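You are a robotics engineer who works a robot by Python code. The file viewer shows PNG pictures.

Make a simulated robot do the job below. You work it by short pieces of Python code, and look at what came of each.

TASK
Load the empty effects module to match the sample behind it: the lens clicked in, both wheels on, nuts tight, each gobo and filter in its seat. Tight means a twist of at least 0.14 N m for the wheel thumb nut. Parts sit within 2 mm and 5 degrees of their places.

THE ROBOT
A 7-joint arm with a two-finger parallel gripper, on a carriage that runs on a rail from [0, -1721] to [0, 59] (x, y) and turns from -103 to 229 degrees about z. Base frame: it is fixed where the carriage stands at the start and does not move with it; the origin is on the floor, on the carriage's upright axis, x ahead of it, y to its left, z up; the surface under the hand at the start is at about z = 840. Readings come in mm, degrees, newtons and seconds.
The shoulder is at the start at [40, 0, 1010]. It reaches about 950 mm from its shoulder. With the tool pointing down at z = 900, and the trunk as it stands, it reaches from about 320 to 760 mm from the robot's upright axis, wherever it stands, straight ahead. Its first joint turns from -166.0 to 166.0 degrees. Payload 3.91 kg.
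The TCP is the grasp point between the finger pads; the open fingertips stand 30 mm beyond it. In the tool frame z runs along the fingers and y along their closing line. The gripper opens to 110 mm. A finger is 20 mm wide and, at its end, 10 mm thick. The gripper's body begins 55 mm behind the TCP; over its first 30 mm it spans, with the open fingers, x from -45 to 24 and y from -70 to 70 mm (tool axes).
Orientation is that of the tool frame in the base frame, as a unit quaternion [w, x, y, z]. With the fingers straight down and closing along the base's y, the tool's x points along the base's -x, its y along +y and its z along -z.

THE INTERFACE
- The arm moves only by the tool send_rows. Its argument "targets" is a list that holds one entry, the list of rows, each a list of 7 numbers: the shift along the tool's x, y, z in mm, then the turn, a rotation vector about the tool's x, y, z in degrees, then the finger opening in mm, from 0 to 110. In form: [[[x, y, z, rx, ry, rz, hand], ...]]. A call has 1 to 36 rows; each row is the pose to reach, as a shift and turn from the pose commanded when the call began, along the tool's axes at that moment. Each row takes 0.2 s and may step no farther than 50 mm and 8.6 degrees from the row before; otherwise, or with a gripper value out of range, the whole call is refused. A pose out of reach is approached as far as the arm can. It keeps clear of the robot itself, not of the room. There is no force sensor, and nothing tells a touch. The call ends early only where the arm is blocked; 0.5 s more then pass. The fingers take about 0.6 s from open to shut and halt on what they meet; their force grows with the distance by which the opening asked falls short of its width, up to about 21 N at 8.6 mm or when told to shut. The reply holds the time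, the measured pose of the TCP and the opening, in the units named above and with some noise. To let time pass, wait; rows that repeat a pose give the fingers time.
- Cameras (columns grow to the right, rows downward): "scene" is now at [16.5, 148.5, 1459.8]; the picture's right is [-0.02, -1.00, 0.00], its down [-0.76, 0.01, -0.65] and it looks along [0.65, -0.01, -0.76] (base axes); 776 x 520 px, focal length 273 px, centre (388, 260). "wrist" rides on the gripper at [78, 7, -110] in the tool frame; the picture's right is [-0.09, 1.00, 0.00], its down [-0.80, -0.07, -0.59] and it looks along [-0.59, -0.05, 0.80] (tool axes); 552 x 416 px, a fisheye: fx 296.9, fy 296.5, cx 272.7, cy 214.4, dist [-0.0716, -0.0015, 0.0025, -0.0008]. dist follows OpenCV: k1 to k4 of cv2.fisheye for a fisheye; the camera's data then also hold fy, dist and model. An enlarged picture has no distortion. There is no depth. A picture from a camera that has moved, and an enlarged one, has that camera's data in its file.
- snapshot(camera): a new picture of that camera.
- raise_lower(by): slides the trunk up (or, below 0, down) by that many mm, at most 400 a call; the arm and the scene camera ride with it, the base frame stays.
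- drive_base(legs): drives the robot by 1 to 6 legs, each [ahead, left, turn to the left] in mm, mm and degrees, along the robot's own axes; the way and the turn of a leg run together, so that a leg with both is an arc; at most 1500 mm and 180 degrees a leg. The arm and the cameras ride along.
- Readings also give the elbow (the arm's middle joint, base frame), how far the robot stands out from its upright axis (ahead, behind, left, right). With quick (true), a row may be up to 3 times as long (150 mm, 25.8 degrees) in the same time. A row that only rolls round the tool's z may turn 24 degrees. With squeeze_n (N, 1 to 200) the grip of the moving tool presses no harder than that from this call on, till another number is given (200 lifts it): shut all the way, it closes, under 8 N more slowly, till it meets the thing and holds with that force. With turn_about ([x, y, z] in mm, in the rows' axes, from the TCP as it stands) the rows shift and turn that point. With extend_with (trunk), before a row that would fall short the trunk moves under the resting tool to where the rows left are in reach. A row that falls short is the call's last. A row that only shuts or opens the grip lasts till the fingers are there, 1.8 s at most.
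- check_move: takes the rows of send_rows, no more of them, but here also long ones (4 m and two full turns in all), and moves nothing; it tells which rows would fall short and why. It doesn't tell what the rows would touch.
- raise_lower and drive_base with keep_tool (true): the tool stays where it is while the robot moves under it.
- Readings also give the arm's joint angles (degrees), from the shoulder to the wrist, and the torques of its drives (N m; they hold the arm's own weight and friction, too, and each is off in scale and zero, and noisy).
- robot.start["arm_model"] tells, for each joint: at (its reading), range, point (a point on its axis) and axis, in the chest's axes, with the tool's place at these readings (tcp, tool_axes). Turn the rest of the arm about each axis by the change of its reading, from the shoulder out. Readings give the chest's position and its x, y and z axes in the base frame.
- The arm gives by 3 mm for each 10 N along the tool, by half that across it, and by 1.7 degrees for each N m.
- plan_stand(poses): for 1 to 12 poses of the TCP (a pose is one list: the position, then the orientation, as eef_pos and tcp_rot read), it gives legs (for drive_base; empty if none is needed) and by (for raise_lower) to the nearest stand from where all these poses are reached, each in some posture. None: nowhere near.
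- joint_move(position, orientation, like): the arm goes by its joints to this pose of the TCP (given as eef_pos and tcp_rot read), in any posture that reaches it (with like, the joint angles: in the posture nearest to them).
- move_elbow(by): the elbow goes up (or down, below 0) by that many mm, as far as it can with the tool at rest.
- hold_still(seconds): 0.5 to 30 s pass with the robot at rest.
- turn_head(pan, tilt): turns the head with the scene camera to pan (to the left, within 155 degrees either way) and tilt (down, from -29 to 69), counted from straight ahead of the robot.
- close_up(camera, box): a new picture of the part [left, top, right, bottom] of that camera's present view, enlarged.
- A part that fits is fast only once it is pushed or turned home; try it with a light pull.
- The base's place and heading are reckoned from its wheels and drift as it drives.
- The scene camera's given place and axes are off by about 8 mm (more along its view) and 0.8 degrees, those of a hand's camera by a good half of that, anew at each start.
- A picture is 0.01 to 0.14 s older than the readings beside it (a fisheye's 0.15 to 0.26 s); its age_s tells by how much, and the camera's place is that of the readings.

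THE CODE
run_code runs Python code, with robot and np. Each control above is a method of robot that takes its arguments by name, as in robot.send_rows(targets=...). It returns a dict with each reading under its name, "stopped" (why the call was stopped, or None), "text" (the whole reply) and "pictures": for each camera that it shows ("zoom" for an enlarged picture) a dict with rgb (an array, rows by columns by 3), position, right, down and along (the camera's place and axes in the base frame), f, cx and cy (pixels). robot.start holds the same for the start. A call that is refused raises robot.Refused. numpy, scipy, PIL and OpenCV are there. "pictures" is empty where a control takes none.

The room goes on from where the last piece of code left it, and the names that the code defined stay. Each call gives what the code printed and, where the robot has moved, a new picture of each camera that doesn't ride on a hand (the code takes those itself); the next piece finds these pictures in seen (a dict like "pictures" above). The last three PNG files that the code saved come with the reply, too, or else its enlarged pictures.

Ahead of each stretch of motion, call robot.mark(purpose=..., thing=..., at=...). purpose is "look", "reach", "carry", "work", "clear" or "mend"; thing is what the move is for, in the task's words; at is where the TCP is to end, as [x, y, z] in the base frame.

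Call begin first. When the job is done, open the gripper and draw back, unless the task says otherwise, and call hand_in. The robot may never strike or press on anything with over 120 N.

Request:
begin()

```text
The code runs in /workdir/runs/start0.
time_s: 0.0
eef_pos: [408.8, -209.7, 1183.7]
tcp_rot: [0.0, 0.001, 1.0, 0.001]
opening: 109.9
joint angles: [6.7, 4.3, -24.6, 91.8, 1.8, 84.4, -31.4]
joint torques: [-0.76, -9.52, 0.82, -7.47, 0.13, -0.03, -0.11]
elbow: [97.5, -23.5, 1384.7]
trunk travel left (down, up): [-455.0, 135.0]
robot x, y, heading: [-0.4, -0.2, 0.1]
stands out: [463.0, 209.0, 269.0, 1931.0]
chest position: [0.4, 0.6, 1010.0]
chest axes: [[1.0, 0.0, 0.0], [0.0, 1.0, 0.0], [0.0, 0.0, 1.0]]
head pan, tilt: [-1.0, 49.8]
at 0 s; pictures: scene
```

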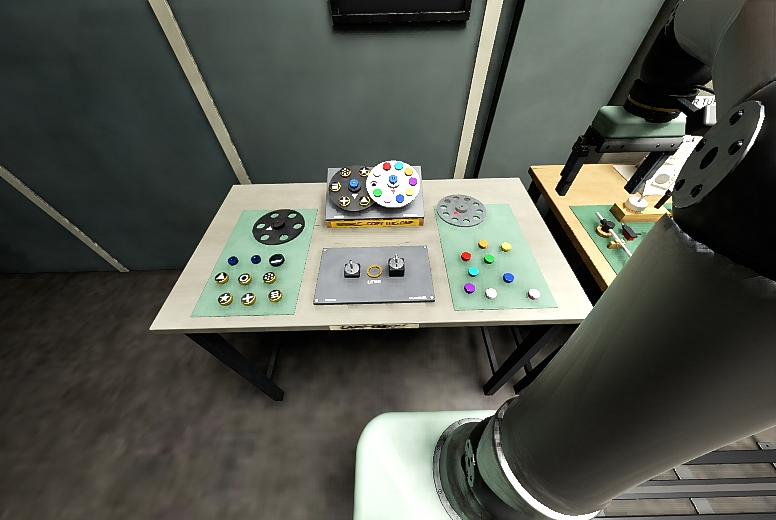

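```python
print(robot.start.keys())
print(robot.start['text'])
print(robot.start['arm_model'])
for k,v in robot.start['pictures'].items():
    print(k,{a:b for a,b in v.items() if a!='rgb'})
from PIL import Image
def save(p,name):
    Image.fromarray(p['rgb']).save(name)
Z={}
for n,b in dict(sample=[315,150,435,240],left=[190,200,320,320],mod=[310,230,440,320]).items():
    r=robot.close_up(camera='scene',box=b)
    Z[n]=r['pictures']['zoom']
    print(n,Z[n]['rgb'].shape,{a:b for a,b in Z[n].items() if a!='rgb'})
    save(Z[n],n+'.png')
```

```text
dict_keys(['stopped', 'text', 'time_s', 'eef_pos', 'tcp_rot', 'opening', 'joint angles', 'joint torques', 'elbow', 'trunk travel left (down, up)', 'robot x, y, heading', 'stands out', 'chest position', 'chest axes', 'head pan, tilt', 'pictures', 'arm_model'])
time_s: 0.0
eef_pos: [408.8, -209.7, 1183.7]
tcp_rot: [0.0, 0.001, 1.0, 0.001]
opening: 109.9
joint angles: [6.7, 4.3, -24.6, 91.8, 1.8, 84.4, -31.4]
joint torques: [-0.76, -9.52, 0.82, -7.47, 0.13, -0.03, -0.11]
elbow: [97.5, -23.5, 1384.7]
trunk travel left (down, up): [-455.0, 135.0]
robot x, y, heading: [-0.4, -0.2, 0.1]
stands out: [463.0, 209.0, 269.0, 1931.0]
chest position: [0.4, 0.6, 1010.0]
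chest axes: [[1.0, 0.0, 0.0], [0.0, 1.0, 0.0], [0.0, 0.0, 1.0]]
head pan, tilt: [-1.0, 49.8]
{'at': [6.68, 4.25, -24.6, 91.76, 1.77, 84.37, -31.4], 'range': [[-164.0, 164.0], [-84.0, 118.0], [-147.0, 147.0], [2.0, 147.0], [-164.0, 164.0], [-115.0, 115.0], [-172.0, 172.0]], 'point': [[40.0, 0.0, -160.0], [40.0, 0.0, 0.0], [48.4, -1.0, 113.7], [100.2, -22.9, 376.4], [201.8, -83.5, 402.7], [409.8, -210.5, 378.7], [409.8, -210.5, 308.7]], 'axis': [[0.0, 0.0, -1.0], [0.1164, 0.9932, 0.0], [0.0737, -0.0086, 0.9972], [0.5181, 0.8548, -0.0309], [0.8495, -0.5184, -0.098], [0.5209, 0.8536, -0.0001], [0.0, -0.0001, -1.0]], 'slides': [False, False, False, False, False, False, False], 'tcp': [409.8, -210.5, 173.7], 'tool_axes': [[-1.0, -0.0001, 0.0], [-0.0001, 1.0, -0.0001], [0.0, -0.0001, -1.0]]}
scene {'position': array([  16.5,  148.5, 1459.8]), 'right': array([-0.0178, -0.9998,  0.    ]), 'down': array([-0.7632,  0.0136, -0.646 ]), 'along': array([ 0.6459, -0.0115, -0.7633]), 'f': 272.9, 'cx': 388.0, 'cy': 260.0, 'age_s': 0.024}
wrist {'position': array([ 331.2, -203.9, 1292.4]), 'right': array([ 8.620e-02,  9.963e-01, -1.000e-04]), 'down': array([ 0.8002, -0.0692,  0.5957]), 'along': array([ 0.5935, -0.0515, -0.8032]), 'f': 296.9, 'cx': 272.7, 'cy': 214.4, 'fy': 296.5, 'dist': array([-0.0716, -0.0015,  0.0025, -0.0008]), 'model': 'fisheye', 'age_s': 0.21}
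sample (520, 776, 3) {'position': array([  16.5,  148.5, 1459.8]), 'right': array([-0.0178, -0.9998,  0.    ]), 'down': array([-0.7632,  0.0136, -0.646 ]), 'along': array([ 0.6459, -0.0115, -0.7633]), 'f': 1576.7, 'cx': 463.1, 'cy': 635.6, 'age_s': 0.024}
left (520, 776, 3) {'position': array([  16.5,  148.5, 1459.8]), 'right': array([-0.0178, -0.9998,  0.    ]), 'down': array([-0.7632,  0.0136, -0.646 ]), 'along': array([ 0.6459, -0.0115, -0.7633]), 'f': 1182.6, 'cx': 964.3, 'cy': 260.0, 'age_s': 0.024}
mod (520, 776, 3) {'position': array([  16.5,  148.5, 1459.8]), 'right': array([-0.0178, -0.9998,  0.    ]), 'down': array([-0.7632,  0.0136, -0.646 ]), 'along': array([ 0.6459, -0.0115, -0.7633]), 'f': 1576.7, 'cx': 463.1, 'cy': 173.3, 'age_s': 0.024}
at 0 s; pictures: sample.png, left.png, mod.png
```

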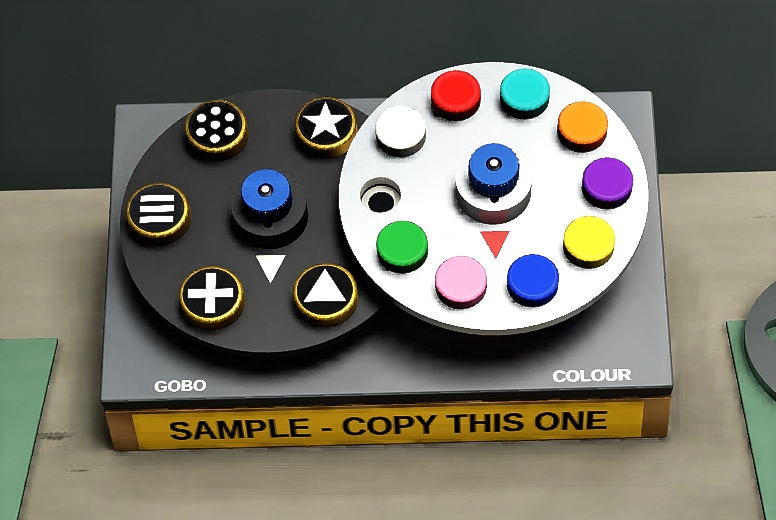

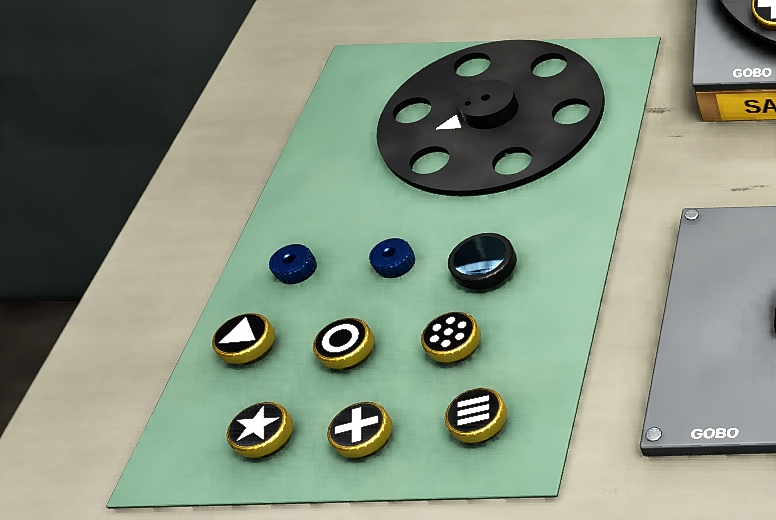

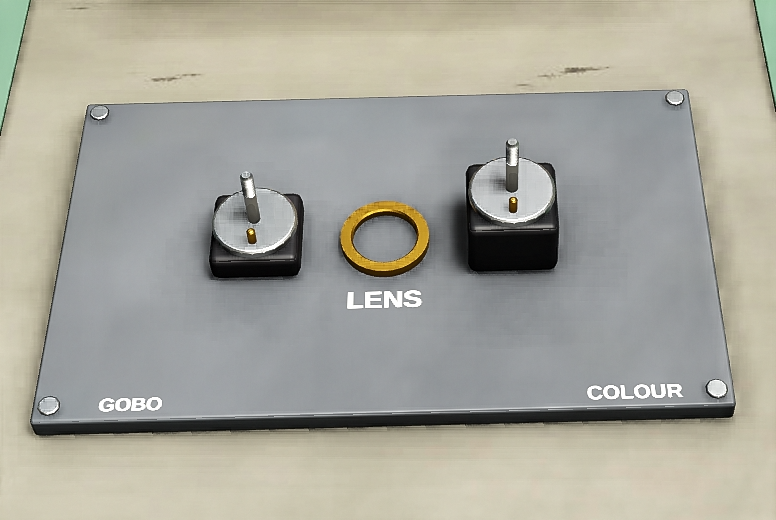

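```python
for n,b in dict(right=[425,185,565,315],label=[315,305,435,345]).items():
    r=robot.close_up(camera='scene',box=b)
    Z[n]=r['pictures']['zoom']
    print(n,Z[n]['rgb'].shape,{a:b for a,b in Z[n].items() if a!='rgb'})
    save(Z[n],n+'.png')
save(robot.start['pictures']['wrist'],'w.png')
```

```text
right (520, 776, 3) {'position': array([  16.5,  148.5, 1459.8]), 'right': array([-0.0178, -0.9998,  0.    ]), 'down': array([-0.7632,  0.0136, -0.646 ]), 'along': array([ 0.6459, -0.0115, -0.7633]), 'f': 1091.6, 'cx': -40.0, 'cy': 300.0, 'age_s': 0.024}
label (520, 776, 3) {'position': array([  16.5,  148.5, 1459.8]), 'right': array([-0.0178, -0.9998,  0.    ]), 'down': array([-0.7632,  0.0136, -0.646 ]), 'along': array([ 0.6459, -0.0115, -0.7633]), 'f': 1764.7, 'cx': 472.1, 'cy': -160.3, 'age_s': 0.024}
at 0 s; pictures: right.png, label.png, w.png
```

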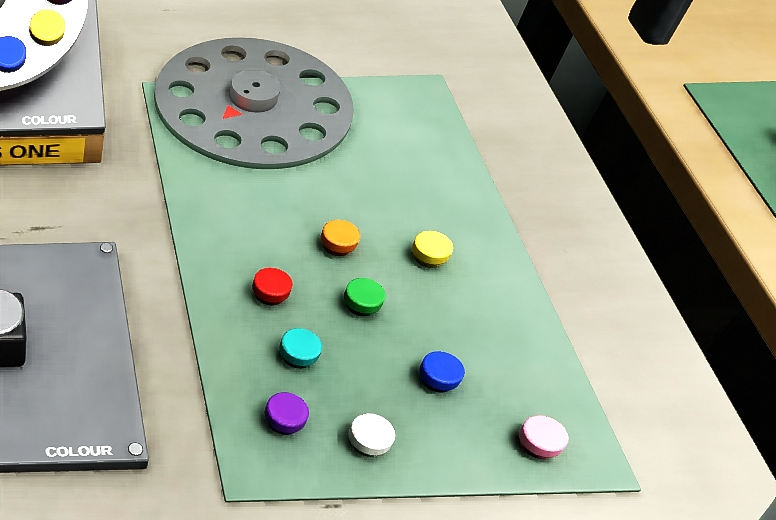

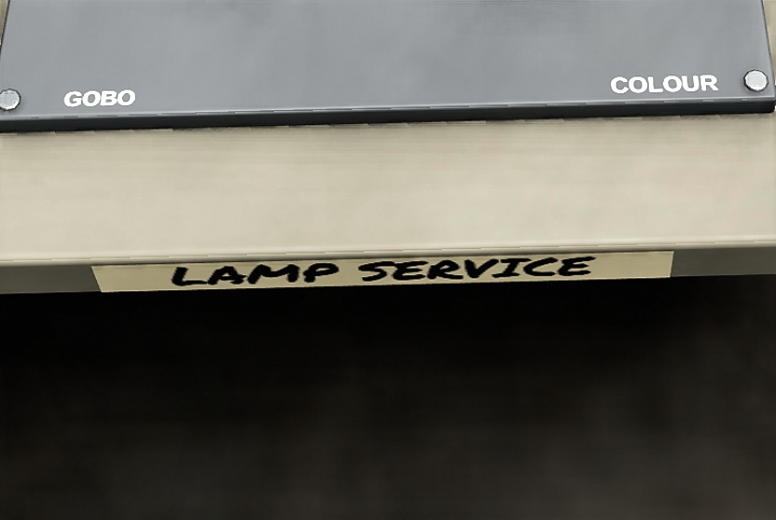

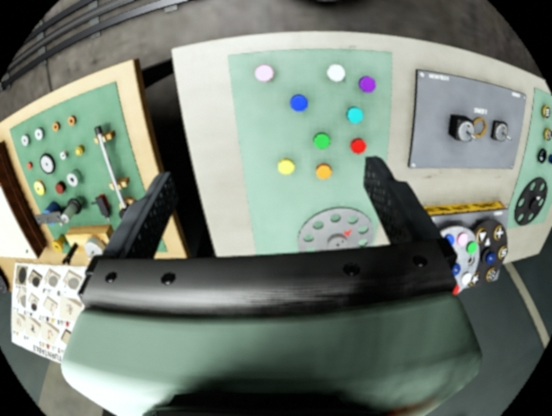

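```python
import cv2, pickle
from scipy.spatial.transform import Rotation as Rot
np.set_printoptions(precision=2,suppress=True,linewidth=160)
def ray(p,u,v):
    d=p['right']*(u-p['cx'])/p['f']+p['down']*(v-p['cy'])/p.get('fy',p['f'])+p['along']
    return d/np.linalg.norm(d)
def onz(p,u,v,z):
    d=ray(p,u,v); return p['position']+d*(z-p['position'][2])/d[2]
for n,(k,u,v,z) in dict(gw=('left',490,117,846),nut1=('left',292,260,852),nut2=('left',391,254,852),lens=('left',482,257,850),
   tri=('left',240,333,850),ring=('left',342,338,850),dots=('left',449,333,850),star=('left',257,425,850),cross=('left',358,425,850),bars=('left',475,412,850),
   seat=('mod',385,236,855),g=('mod',255,220,870),c=('mod',512,190,890),cw=('right',254,102,846),pink=('right',544,433,850),purple=('right',287,409,850),
   sg=('sample',266,190,920),sc=('sample',493,163,940)).items():
    P=onz(Z[k],u,v,z); print(n,P,np.hypot(*P[:2]))
W0={}
for n,b in dict(filters=[245,50,395,190],mod=[405,65,535,175],sample=[420,200,520,300]).items():
    r=robot.close_up(camera='wrist',box=b)
    W0[n]=r['pictures']['zoom']
    print(n,W0[n]['rgb'].shape,{a:b for a,b in W0[n].items() if a!='rgb'})
    save(W0[n],n+'.png')
print(r.keys()); print(r['text'])
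```

```text
gw [684.17 495.93 846.  ] 845.0113291966924
nut1 [538.87 591.93 852.  ] 800.4803134385694
nut2 [543.03 526.85 852.  ] 756.6109147074236
lens [540.98 465.72 850.  ] 713.8295663508802
tri [479.4  605.32 850.  ] 772.1609078904227
ring [474.23 538.56 850.  ] 717.5941709553372
dots [477.01 471.17 850.  ] 670.4741653721817
star [409.53 568.9  850.  ] 700.9777275109018
cross [408.45 507.89 850.  ] 651.7544050605687
bars [416.51 439.53 850.  ] 605.5318954216924
seat [489.03 178.06 855.  ] 520.4349194446344
g [488.11 239.61 870.  ] 543.7497156359383
c [487.99 117.16 890.  ] 501.8549755059958
cw [ 757.04 -120.57  846.  ] 766.5807325197046
pink [ 410.03 -246.01  850.  ] 478.16970389952115
purple [432.23 -79.6  850.  ] 439.50156734132855
sg [819.43 250.41 920.  ] 856.8427860664635
sc [814.29 116.99 940.  ] 822.6475343797609
filters (552, 552, 3) {'position': array([ 331.2, -203.9, 1292.4]), 'right': array([ 0.09,  1.  , -0.  ]), 'down': array([ 0.8 , -0.07,  0.6 ]), 'along': array([ 0.59, -0.05, -0.8 ]), 'f': 879.2, 'cx': 94.5, 'cy': 619.8, 'age_s': 0.21}
mod (552, 552, 3) {'position': array([ 331.2, -203.9, 1292.4]), 'right': array([ 0.09,  1.  , -0.  ]), 'down': array([ 0.8 , -0.07,  0.6 ]), 'along': array([ 0.59, -0.05, -0.8 ]), 'f': 429.3, 'cx': -210.6, 'cy': 524.6, 'age_s': 0.21}
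sample (552, 552, 3) {'position': array([ 331.2, -203.9, 1292.4]), 'right': array([ 0.09,  1.  , -0.  ]), 'down': array([ 0.8 , -0.07,  0.6 ]), 'along': array([ 0.59, -0.05, -0.8 ]), 'f': 743.3, 'cx': -412.0, 'cy': 135.1, 'age_s': 0.21}
dict_keys(['stopped', 'text', '2.50 times; it has an f, cx and cy of its own', 'pictures'])
2.50 times; it has an f, cx and cy of its own
at 0 s; pictures: filters.png, mod.png, sample.png
```

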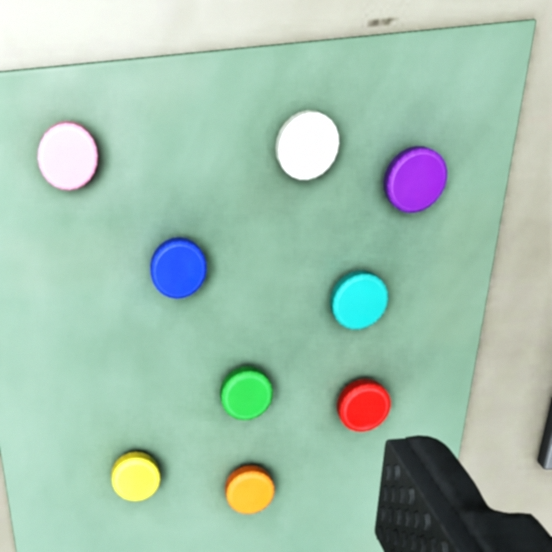

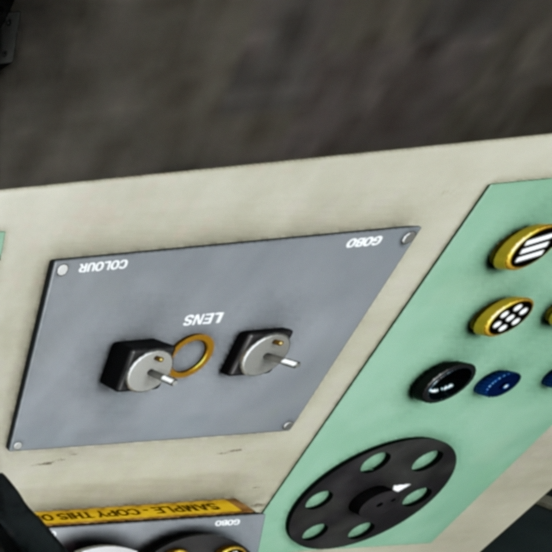

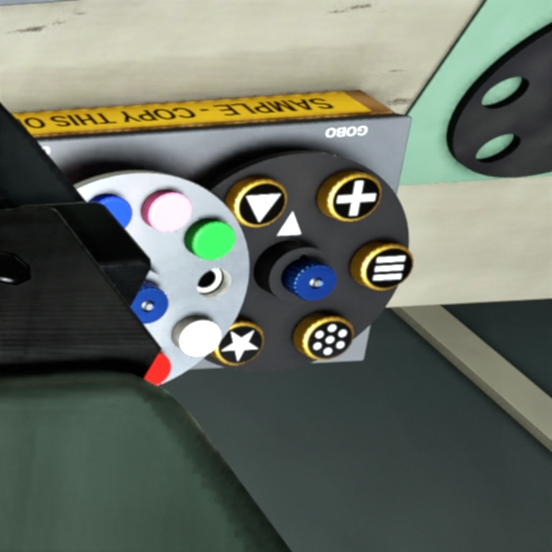

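```python
def zoom(cam,u,v,w,name=None):
    if cam=='scene': h=w*520/776
    else: h=w*416/552
    r=robot.close_up(camera=cam,box=[u-w/2,v-h/2,u+w/2,v+h/2])
    p=r['pictures']['zoom']
    if name: save(p,name+'.png')
    return p
Z['gw']=zoom('scene',278,227,66,'gw')
Z['cw']=zoom('scene',461,210,66,'cw')
Z['sh']=zoom('scene',375,266,70,'sh')
for k in ['gw','cw','sh']: print(Z[k]['f'],Z[k]['rgb'].shape)
```

```text
3208.6 (520, 776, 3)
3208.6 (520, 776, 3)
3019.3 (520, 776, 3)
at 0 s; pictures: gw.png, cw.png, sh.png
```

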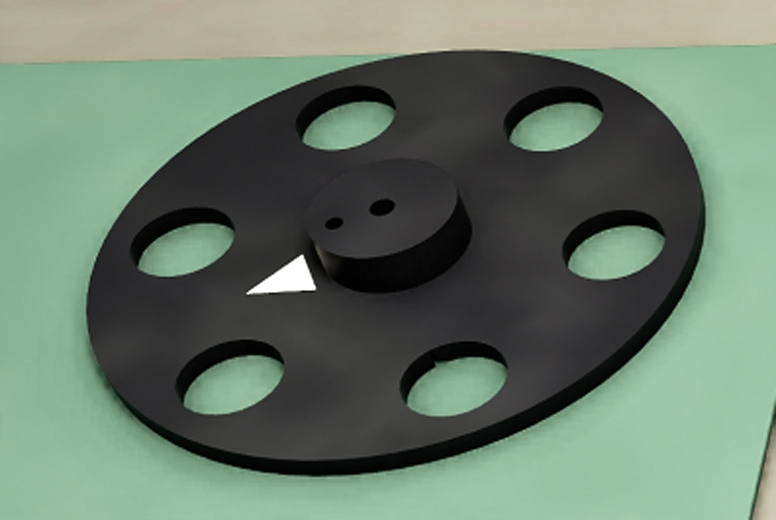

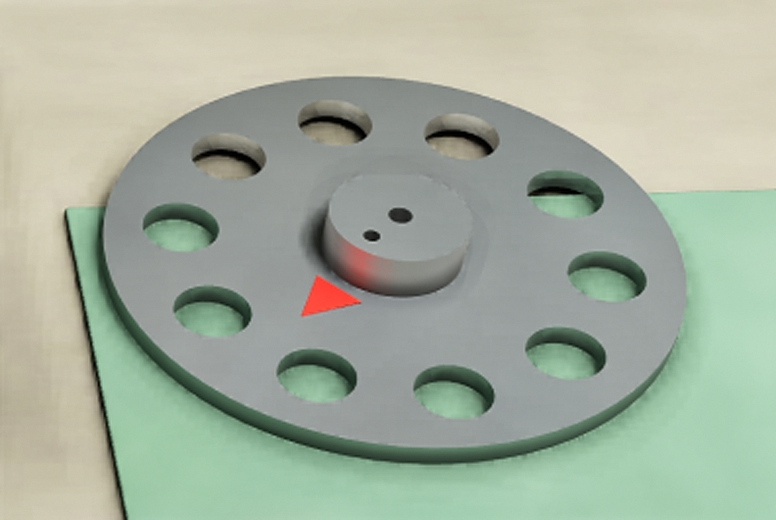

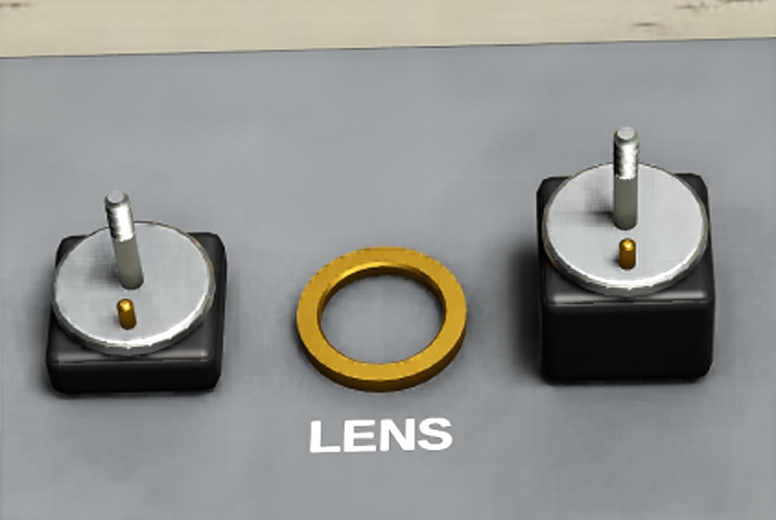

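```python
def R_of(q): return Rot.from_quat([q[1],q[2],q[3],q[0]]).as_matrix()
def q_of(R):
    q=Rot.from_matrix(R).as_quat(); return [float(q[3]),float(q[0]),float(q[1]),float(q[2])]
R0=np.diag([-1.,1,-1])
def RT(yaw,tilt=0):
    # yaw about base z; tilt>0: fingers point outward (along heading yaw)
    return Rot.from_euler('z',yaw,degrees=True).as_matrix()@Rot.from_euler('y',-tilt,degrees=True).as_matrix()@R0
print(RT(0,15))
for name,P,yaw in [('gw',(684,496,878),33),('cw',(757,-120,878),-10),('nut1',(539,592,872),45),('tri',(479,605,872),45)]:
    for tilt in [0,5,10,15,20,25]:
        R=RT(yaw,tilt); tip=np.array(P)-[0,0,30]; tcp=tip-30*R[:,2]
        r=robot.plan_stand(poses=[list(map(float,tcp))+q_of(R)])
        print(name,tilt,r['text'].replace('\n',' | '))
for i in range(4):
    r=robot.snapshot(camera='wrist'); print(r['text'], r['pictures']['wrist']['position'], r['pictures']['wrist']['along'].tolist())
```

```text
[[-0.97  0.    0.26]
 [ 0.    1.    0.  ]
 [-0.26  0.   -0.97]]
gw 0 legs: None | by: None
gw 5 legs: None | by: None
gw 10 legs: None | by: None
gw 15 legs: None | by: None
gw 20 legs: [[0.0, 63.1, 0.0]] | by: 0.0
gw 25 legs: [[0.0, 63.1, 0.0]] | by: 0.0
cw 0 legs: None | by: None
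cw 5 legs: [[0.0, -75.0, 0.0]] | by: 0.0
cw 10 legs: [] | by: 0.0
cw 15 legs: [] | by: 0.0
cw 20 legs: [] | by: 0.0
cw 25 legs: [] | by: 0.0
nut1 0 legs: None | by: None
nut1 5 legs: [[0.0, 63.1, 0.0], [0.0, 0.0, 15.0]] | by: 0.0
nut1 10 legs: [[0.0, 63.1, 0.0]] | by: 0.0
nut1 15 legs: [[0.0, 63.1, 0.0]] | by: 0.0
nut1 20 legs: [[0.0, 63.1, 0.0]] | by: 0.0
nut1 25 legs: [[0.0, 63.1, 0.0]] | by: 0.0
tri 0 legs: [[0.0, 63.1, 0.0]] | by: 0.0
tri 5 legs: [[0.0, 63.1, 0.0]] | by: 0.0
tri 10 legs: [[0.0, 63.1, 0.0]] | by: 0.0
tri 15 legs: [[0.0, 63.1, 0.0]] | by: 0.0
tri 20 legs: [[0.0, 63.1, 0.0]] | by: 0.0
tri 25 legs: [[0.0, 63.1, 0.0]] | by: 0.0
taken [ 331.2 -203.9 1292.4] [0.5935, -0.0515, -0.8032]
taken [ 331.2 -203.9 1292.4] [0.5935, -0.0515, -0.8032]
taken [ 331.2 -203.9 1292.4] [0.5935, -0.0515, -0.8032]
taken [ 331.2 -203.9 1292.4] [0.5935, -0.0515, -0.8032]
at 0 s; pictures: scene
```

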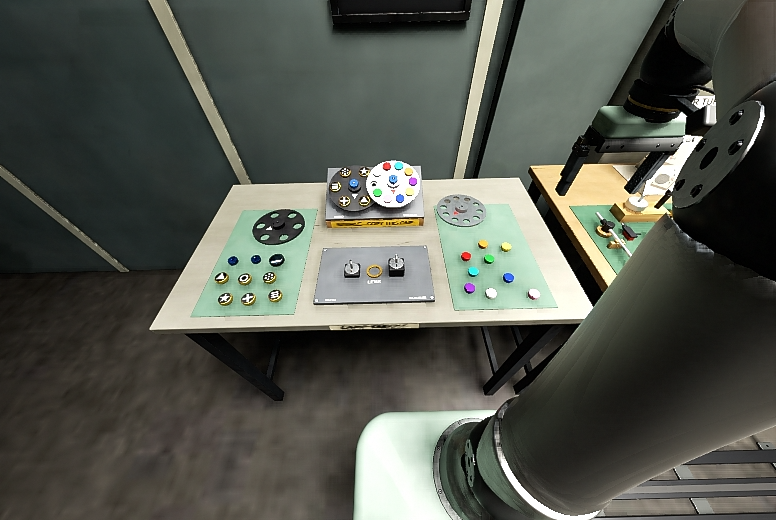

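```python
from scipy import ndimage as ndi
from scipy.optimize import least_squares
def proj(p,P):
    P=np.asarray(P,float); d=P-p['position']
    x=d@p['right']; y=d@p['down']; z=d@p['along']
    a=x/z; b=y/z
    if p.get('model')=='fisheye':
        r=np.hypot(x,y)+1e-12; th=np.arctan2(r,z); k=p['dist']
        td=th*(1+k[0]*th**2+k[1]*th**4+k[2]*th**6+k[3]*th**8)
        a=x/r*td; b=y/r*td
    return np.stack([p['cx']+p['f']*a,p['cy']+p.get('fy',p['f'])*b],-1)
def ortho(p,c,half,res=0.1,hy=None):
    # picture up = +x, picture left = +y
    hy=hy or half
    xs=c[0]+np.arange(half,-half-1e-6,-res); ys=c[1]+np.arange(hy,-hy-1e-6,-res)
    X,Y=np.meshgrid(xs,ys,indexing='ij')
    uv=proj(p,np.stack([X,Y,np.full_like(X,c[2])],-1)).astype(np.float32)
    return cv2.remap(p['rgb'],uv[...,0],uv[...,1],cv2.INTER_CUBIC)
def grid(im,c,half,res,step=10,hy=None):
    hy=hy or half
    im=im.copy()
    for x in np.arange(np.ceil((c[0]-half)/step)*step,c[0]+half,step):
        v=int(round((c[0]+half-x)/res)); cv2.line(im,(0,v),(8,v),(255,0,255),1); cv2.putText(im,'%d'%x,(10,v+4),0,0.35,(255,0,255),1)
    for y in np.arange(np.ceil((c[1]-hy)/step)*step,c[1]+hy,step):
        u=int(round((c[1]+hy-y)/res)); cv2.line(im,(u,0),(u,8),(255,0,255),1); cv2.putText(im,'%d'%y,(u-10,20),0,0.35,(255,0,255),1)
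    return im
def shot(cam,P,half,full=None):
    full=full or robot.snapshot(camera=cam)['pictures'][cam]
    P=np.array(P,float)
    pts=P+np.array([[a,b,c] for a in(-half,half) for b in(-half,half) for c in (0,)])
    uv=proj(full,pts); lo=uv.min(0); hi=uv.max(0)
    H,W=full['rgb'].shape[:2]
    box=[max(0,lo[0]),max(0,lo[1]),min(W,hi[0]),min(H,hi[1])]
    return robot.close_up(camera=cam,box=[float(b) for b in box])['pictures']['zoom']
def show(im,name): Image.fromarray(im).save(name+'.png')
S0=robot.start['pictures']['scene']
A={}
A['sg']=shot('scene',(819,250,915),90,S0); A['sc']=shot('scene',(815,117,935),90,S0)
a=grid(ortho(A['sg'],(812,250,905),90,0.25),(812,250),90,0.25,20)
b=grid(ortho(A['sc'],(812,117,925),90,0.25),(812,117),90,0.25,20)
show(np.hstack([a,b]),'o1')
A['gobos']=shot('scene',(475,520,850),115,S0)
show(grid(ortho(A['gobos'],(475,520,852),110,0.25),(475,520),110,0.25,20),'o2')
a=grid(ortho(Z['gw'],(684,496,846),90,0.25),(684,496),90,0.25,20)
b=grid(ortho(Z['cw'],(757,-120,846),90,0.25),(757,-120),90,0.25,20)
show(np.hstack([a,b]),'o3')
```

```text
at 0 s; pictures: o1.png, o2.png, o3.png
```

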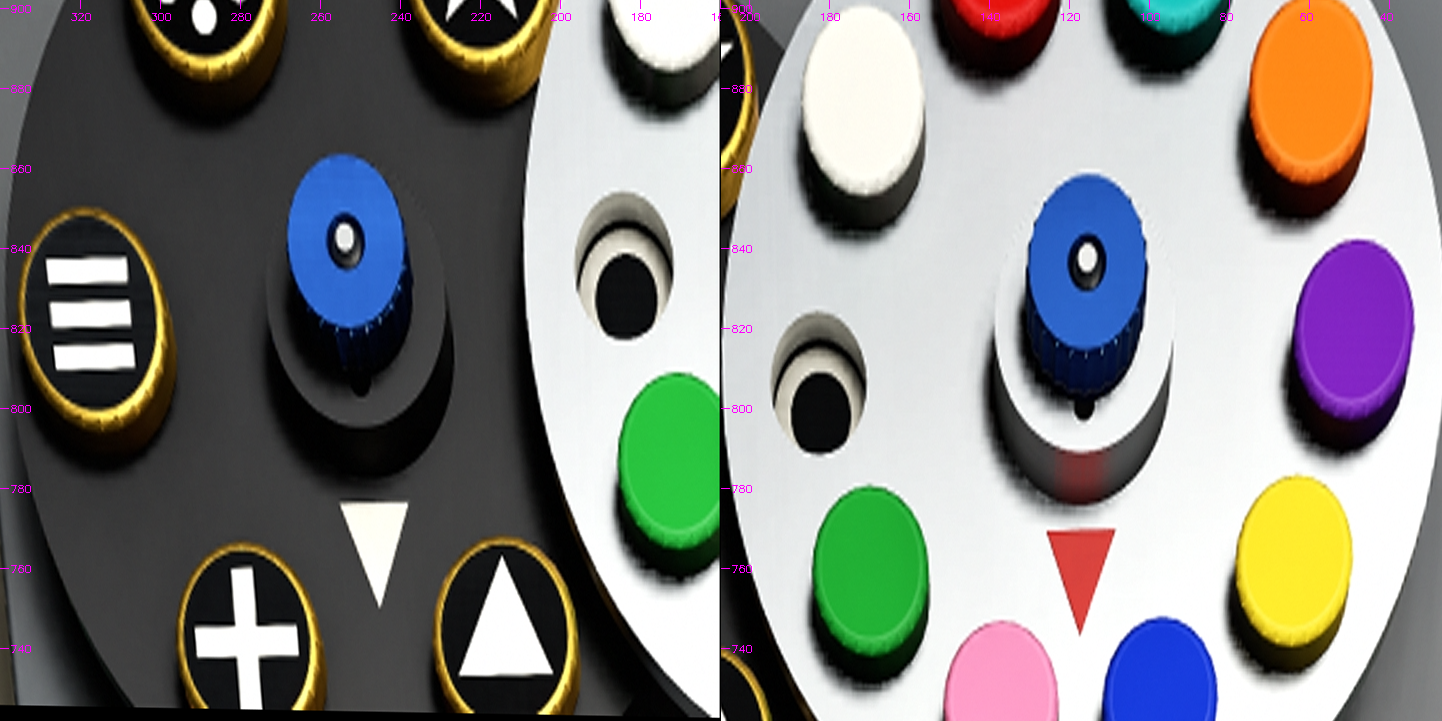

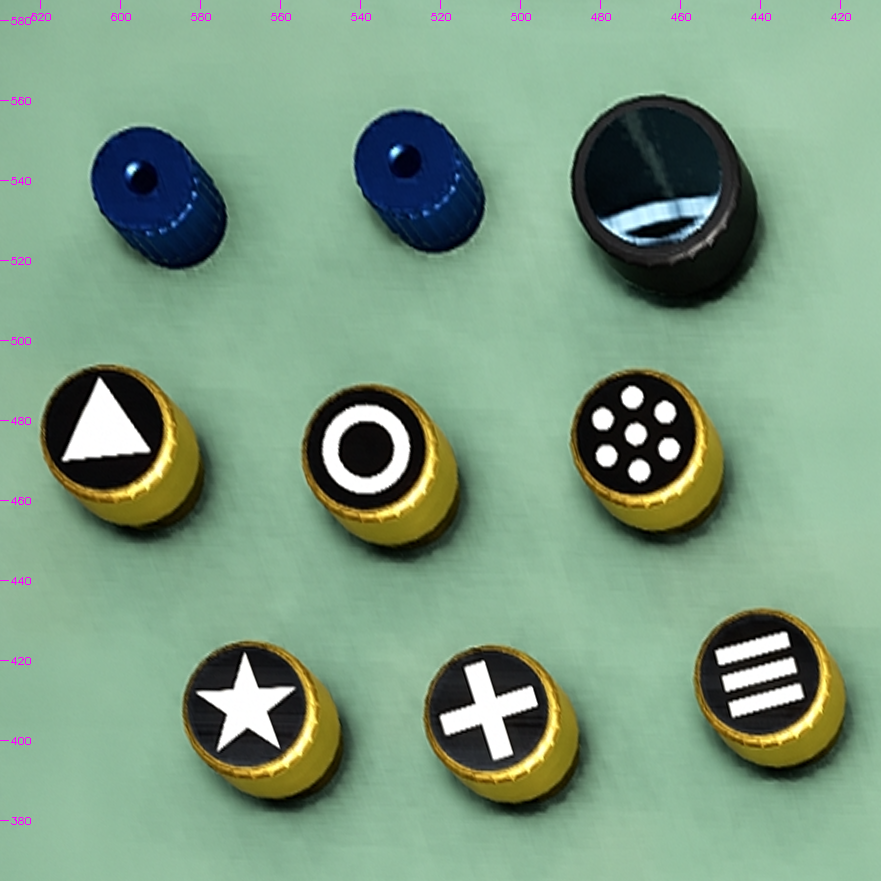

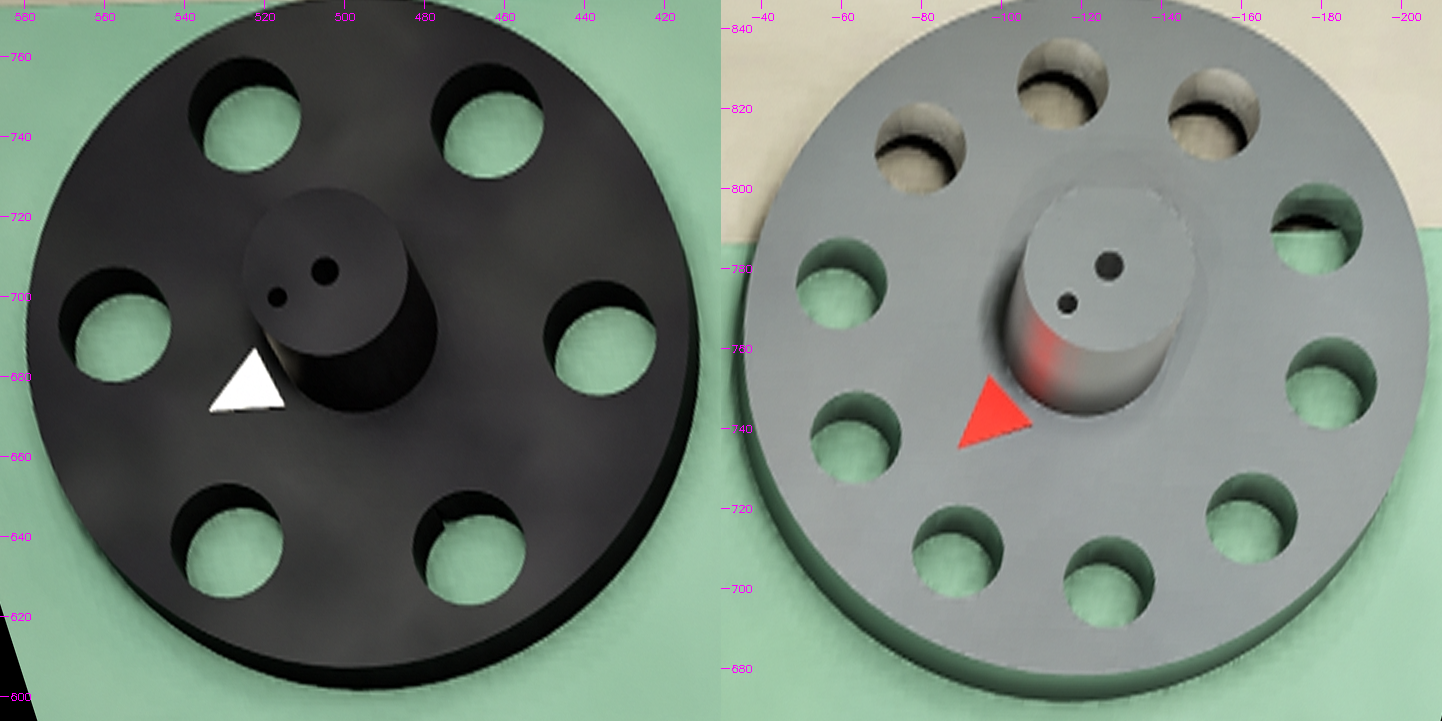

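```python
g=zoom('scene',625,150,170,'g1')
r=robot.close_up(camera='wrist',box=[345,145,445,245]); Wf1=r['pictures']['zoom']
r=robot.close_up(camera='wrist',box=[95,165,195,265]); Wf0=r['pictures']['zoom']
show(np.hstack([Wf0['rgb'],Wf1['rgb']]),'g2')
show(grid(ortho(Z['sh'],(495,178,852),50,0.15,100),(495,178),50,0.15,10,100),'o3')
```

```text
at 0 s; pictures: g1.png, g2.png, o3.png
```

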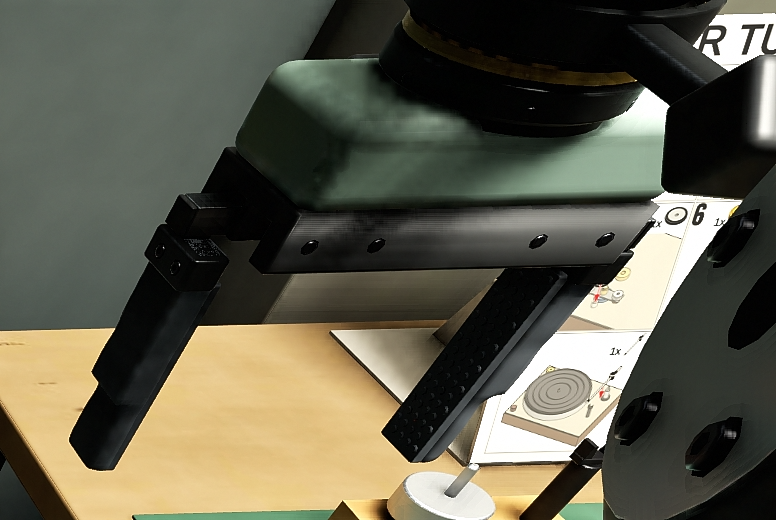

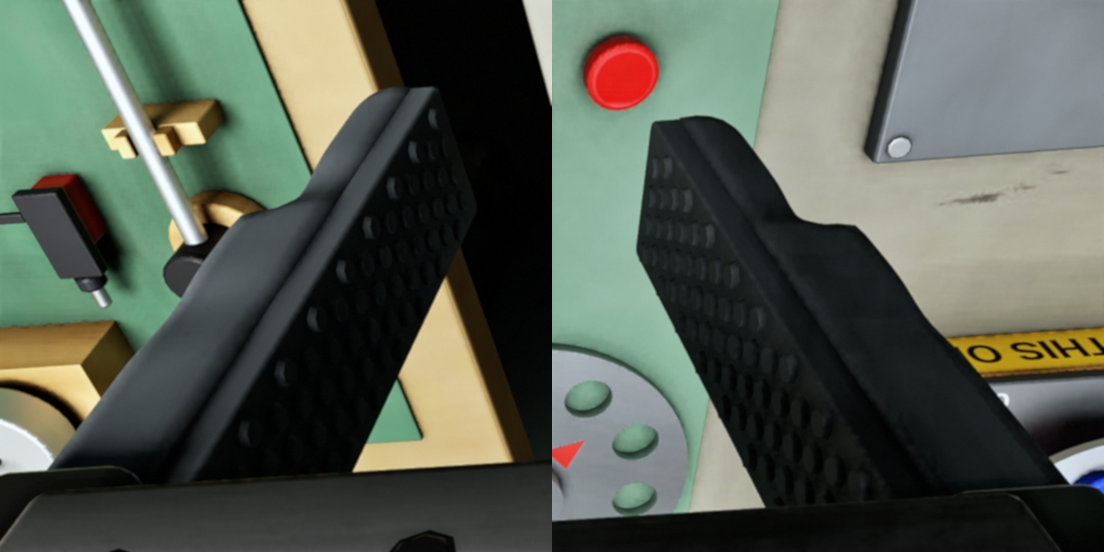

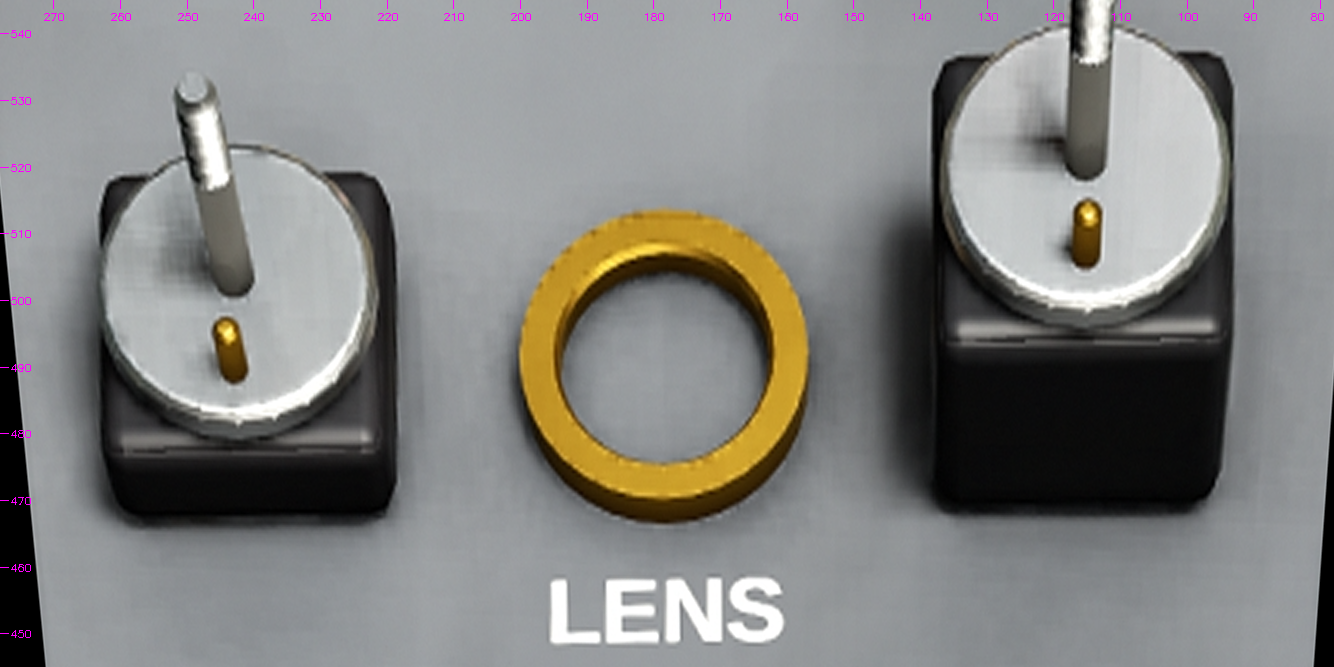

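```python
print(robot.start['tcp_rot'],robot.start['eef_pos'])
def rel(P0,Ra,P,R,hand):
    return [float(x) for x in Ra.T@(np.array(P)-P0)]+[float(x) for x in Rot.from_matrix(Ra.T@R).as_rotvec(degrees=True)]+[float(hand)]
Ps=np.array(robot.start['eef_pos']); Rs=R_of(robot.start['tcp_rot'])
for d in [715,720,725,730,735,740]:
    P=np.array([40,0,872])+d*np.array([np.cos(.82),np.sin(.82),0])
    r=robot.check_move(targets=[[rel(Ps,Rs,[480,150,1050],RT(20),60),rel(Ps,Rs,P+[0,0,50],RT(45),60),rel(Ps,Rs,P,RT(45),60)]])
    print(d,r['text'])
```

```text
[0.0, 0.001, 1.0, 0.001] [408.8, -209.7, 1183.7]
715 every row is in reach
720 every row is in reach
725 every row is in reach
730 every row is in reach
735 every row is in reach
740 would fall short: row 2 (row 2: the arm is stretched; short by 8.0 mm and 0.0 degrees; another posture of the arm reaches the last pose; with extend_with the robot looks for a place from which the rows are in reach)
at 0 s; pictures: scene
```

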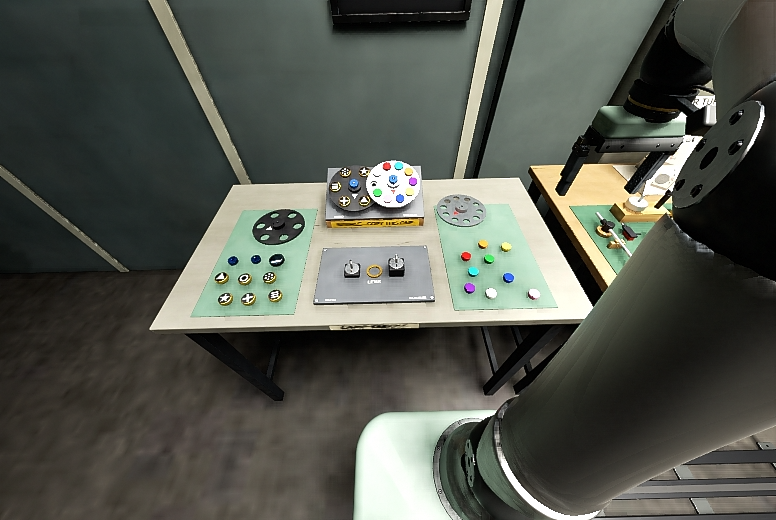

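```python
G={}  # rough places, half sizes
for n,(u,v) in dict(orange=(341,233),yellow=(433,245),red=(272,282),green=(365,292),cyan=(301,344),blue=(442,367),purple=(287,409),white=(372,431),pink=(544,433)).items():
    G[n]=(onz(Z['right'],u,v,853),24)
for n,(x,y) in dict(tri=(476.5,603.5),ring=(473,538.5),dots=(476.5,471),star=(408,568.5),cross=(407.5,508),bars=(416.5,440),lens=(540.5,466.5),nut1=(540.5,594.5),nut2=(545,529)).items():
    C=S0['position']; P=np.array([x,y,852.]); P=C+(P-C)*(855-C[2])/(852-C[2]); G[n]=(P,30)
for n,(u,v) in dict(s_fl=(49,405),s_fr=(716,387),s_bl=(99,112),s_br=(675,97)).items():
    G[n]=(onz(Z['mod'],u,v,850),15)
G['seat']=(np.array([491,178.5,854]),30); G['gs']=(np.array([490,240,875]),35); G['cs']=(np.array([490,117,895]),35)
G['gw']=(np.array([691,497,847]),95); G['cw']=(np.array([763,-121,847]),95)
G['gwh']=(np.array([691,497,858]),45); G['cwh']=(np.array([763,-121,858]),45)
for k,v in G.items(): print(k,v)
ST={}
def capture(name,cam,groups,margin=8):
    full=robot.snapshot(camera=cam)['pictures'][cam]
    st=dict(cam=cam,full=full,pics={},obs={})
    H,W=full['rgb'].shape[:2]
    for g in groups:
        P,h=G[g]
        d=P-full['position']
        if d@full['along']/np.linalg.norm(d)<0.45: continue
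        u,v=proj(full,P)
        if not(margin<u<W-margin and margin<v<H-margin): continue
        try: st['pics'][g]=shot(cam,P,h,full)
        except Exception as e: print(g,e)
    ST[name]=st
    return st
s=capture('s0','scene',list(G)); print(list(s['pics']))
s=capture('w0','wrist',list(G)); print(list(s['pics']))
def sheet(st,names,name,px=200,cols=7):
    ims=[]
    for g in names:
        if g not in st['pics']: continue
        P,h=G[g]; im=ortho(st['pics'][g],P,h,2*h/(px-1))[:px,:px].copy()
        im=cv2.resize(im,(px,px))
        cv2.putText(im,g,(3,14),0,0.5,(255,0,255),1); ims.append(im)
    while len(ims)%cols: ims.append(np.zeros((px,px,3),np.uint8))
    show(np.vstack([np.hstack(ims[i:i+cols]) for i in range(0,len(ims),cols)]),name)
sheet(ST['s0'],list(G),'a'); sheet(ST['w0'],list(G),'b')
```

```text
orange (array([ 592.17, -154.45,  853.  ]), 24)
yellow (array([ 578.37, -221.36,  853.  ]), 24)
red (array([543.28, -91.34, 853.  ]), 24)
green (array([ 532.37, -157.51,  853.  ]), 24)
cyan (array([ 485.11, -100.02,  853.  ]), 24)
blue (array([ 463.28, -193.18,  853.  ]), 24)
purple (array([430.19, -78.47, 853.  ]), 24)
white (array([ 411.68, -130.95,  853.  ]), 24)
pink (array([ 408.1 , -244.06,  853.  ]), 24)
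tri (array([474.23, 601.25, 855.  ]), 30)
ring (array([470.75, 536.58, 855.  ]), 30)
dots (array([474.23, 469.41, 855.  ]), 30)
star (array([406.07, 566.43, 855.  ]), 30)
cross (array([405.57, 506.23, 855.  ]), 30)
bars (array([414.53, 438.56, 855.  ]), 30)
lens (array([537.91, 464.93, 855.  ]), 30)
nut1 (array([537.91, 592.3 , 855.  ]), 30)
nut2 (array([542.39, 527.12, 855.  ]), 30)
s_fl (array([399.06, 328.32, 850.  ]), 15)
s_fr (array([403.23,  26.65, 850.  ]), 15)
s_bl (array([577.97, 329.29, 850.  ]), 15)
s_br (array([583.32,  26.44, 850.  ]), 15)
seat (array([491. , 178.5, 854. ]), 30)
gs (array([490, 240, 875]), 35)
cs (array([490, 117, 895]), 35)
gw (array([691, 497, 847]), 95)
cw (array([ 763, -121,  847]), 95)
gwh (array([691, 497, 858]), 45)
cwh (array([ 763, -121,  858]), 45)
['orange', 'yellow', 'red', 'green', 'cyan', 'blue', 'purple', 'white', 'pink', 'tri', 'ring', 'dots', 'star', 'cross', 'bars', 'lens', 'nut1', 'nut2', 's_fl', 's_fr', 's_bl', 's_br', 'seat', 'gs', 'cs', 'gw', 'cw', 'gwh', 'cwh']
['orange', 'yellow', 'red', 'green', 'cyan', 'blue', 'purple', 'white', 'pink', 's_fl', 's_fr', 's_bl', 's_br', 'seat', 'gs', 'cs', 'gw', 'cw', 'gwh', 'cwh']
at 0 s; pictures: a.png, b.png
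```

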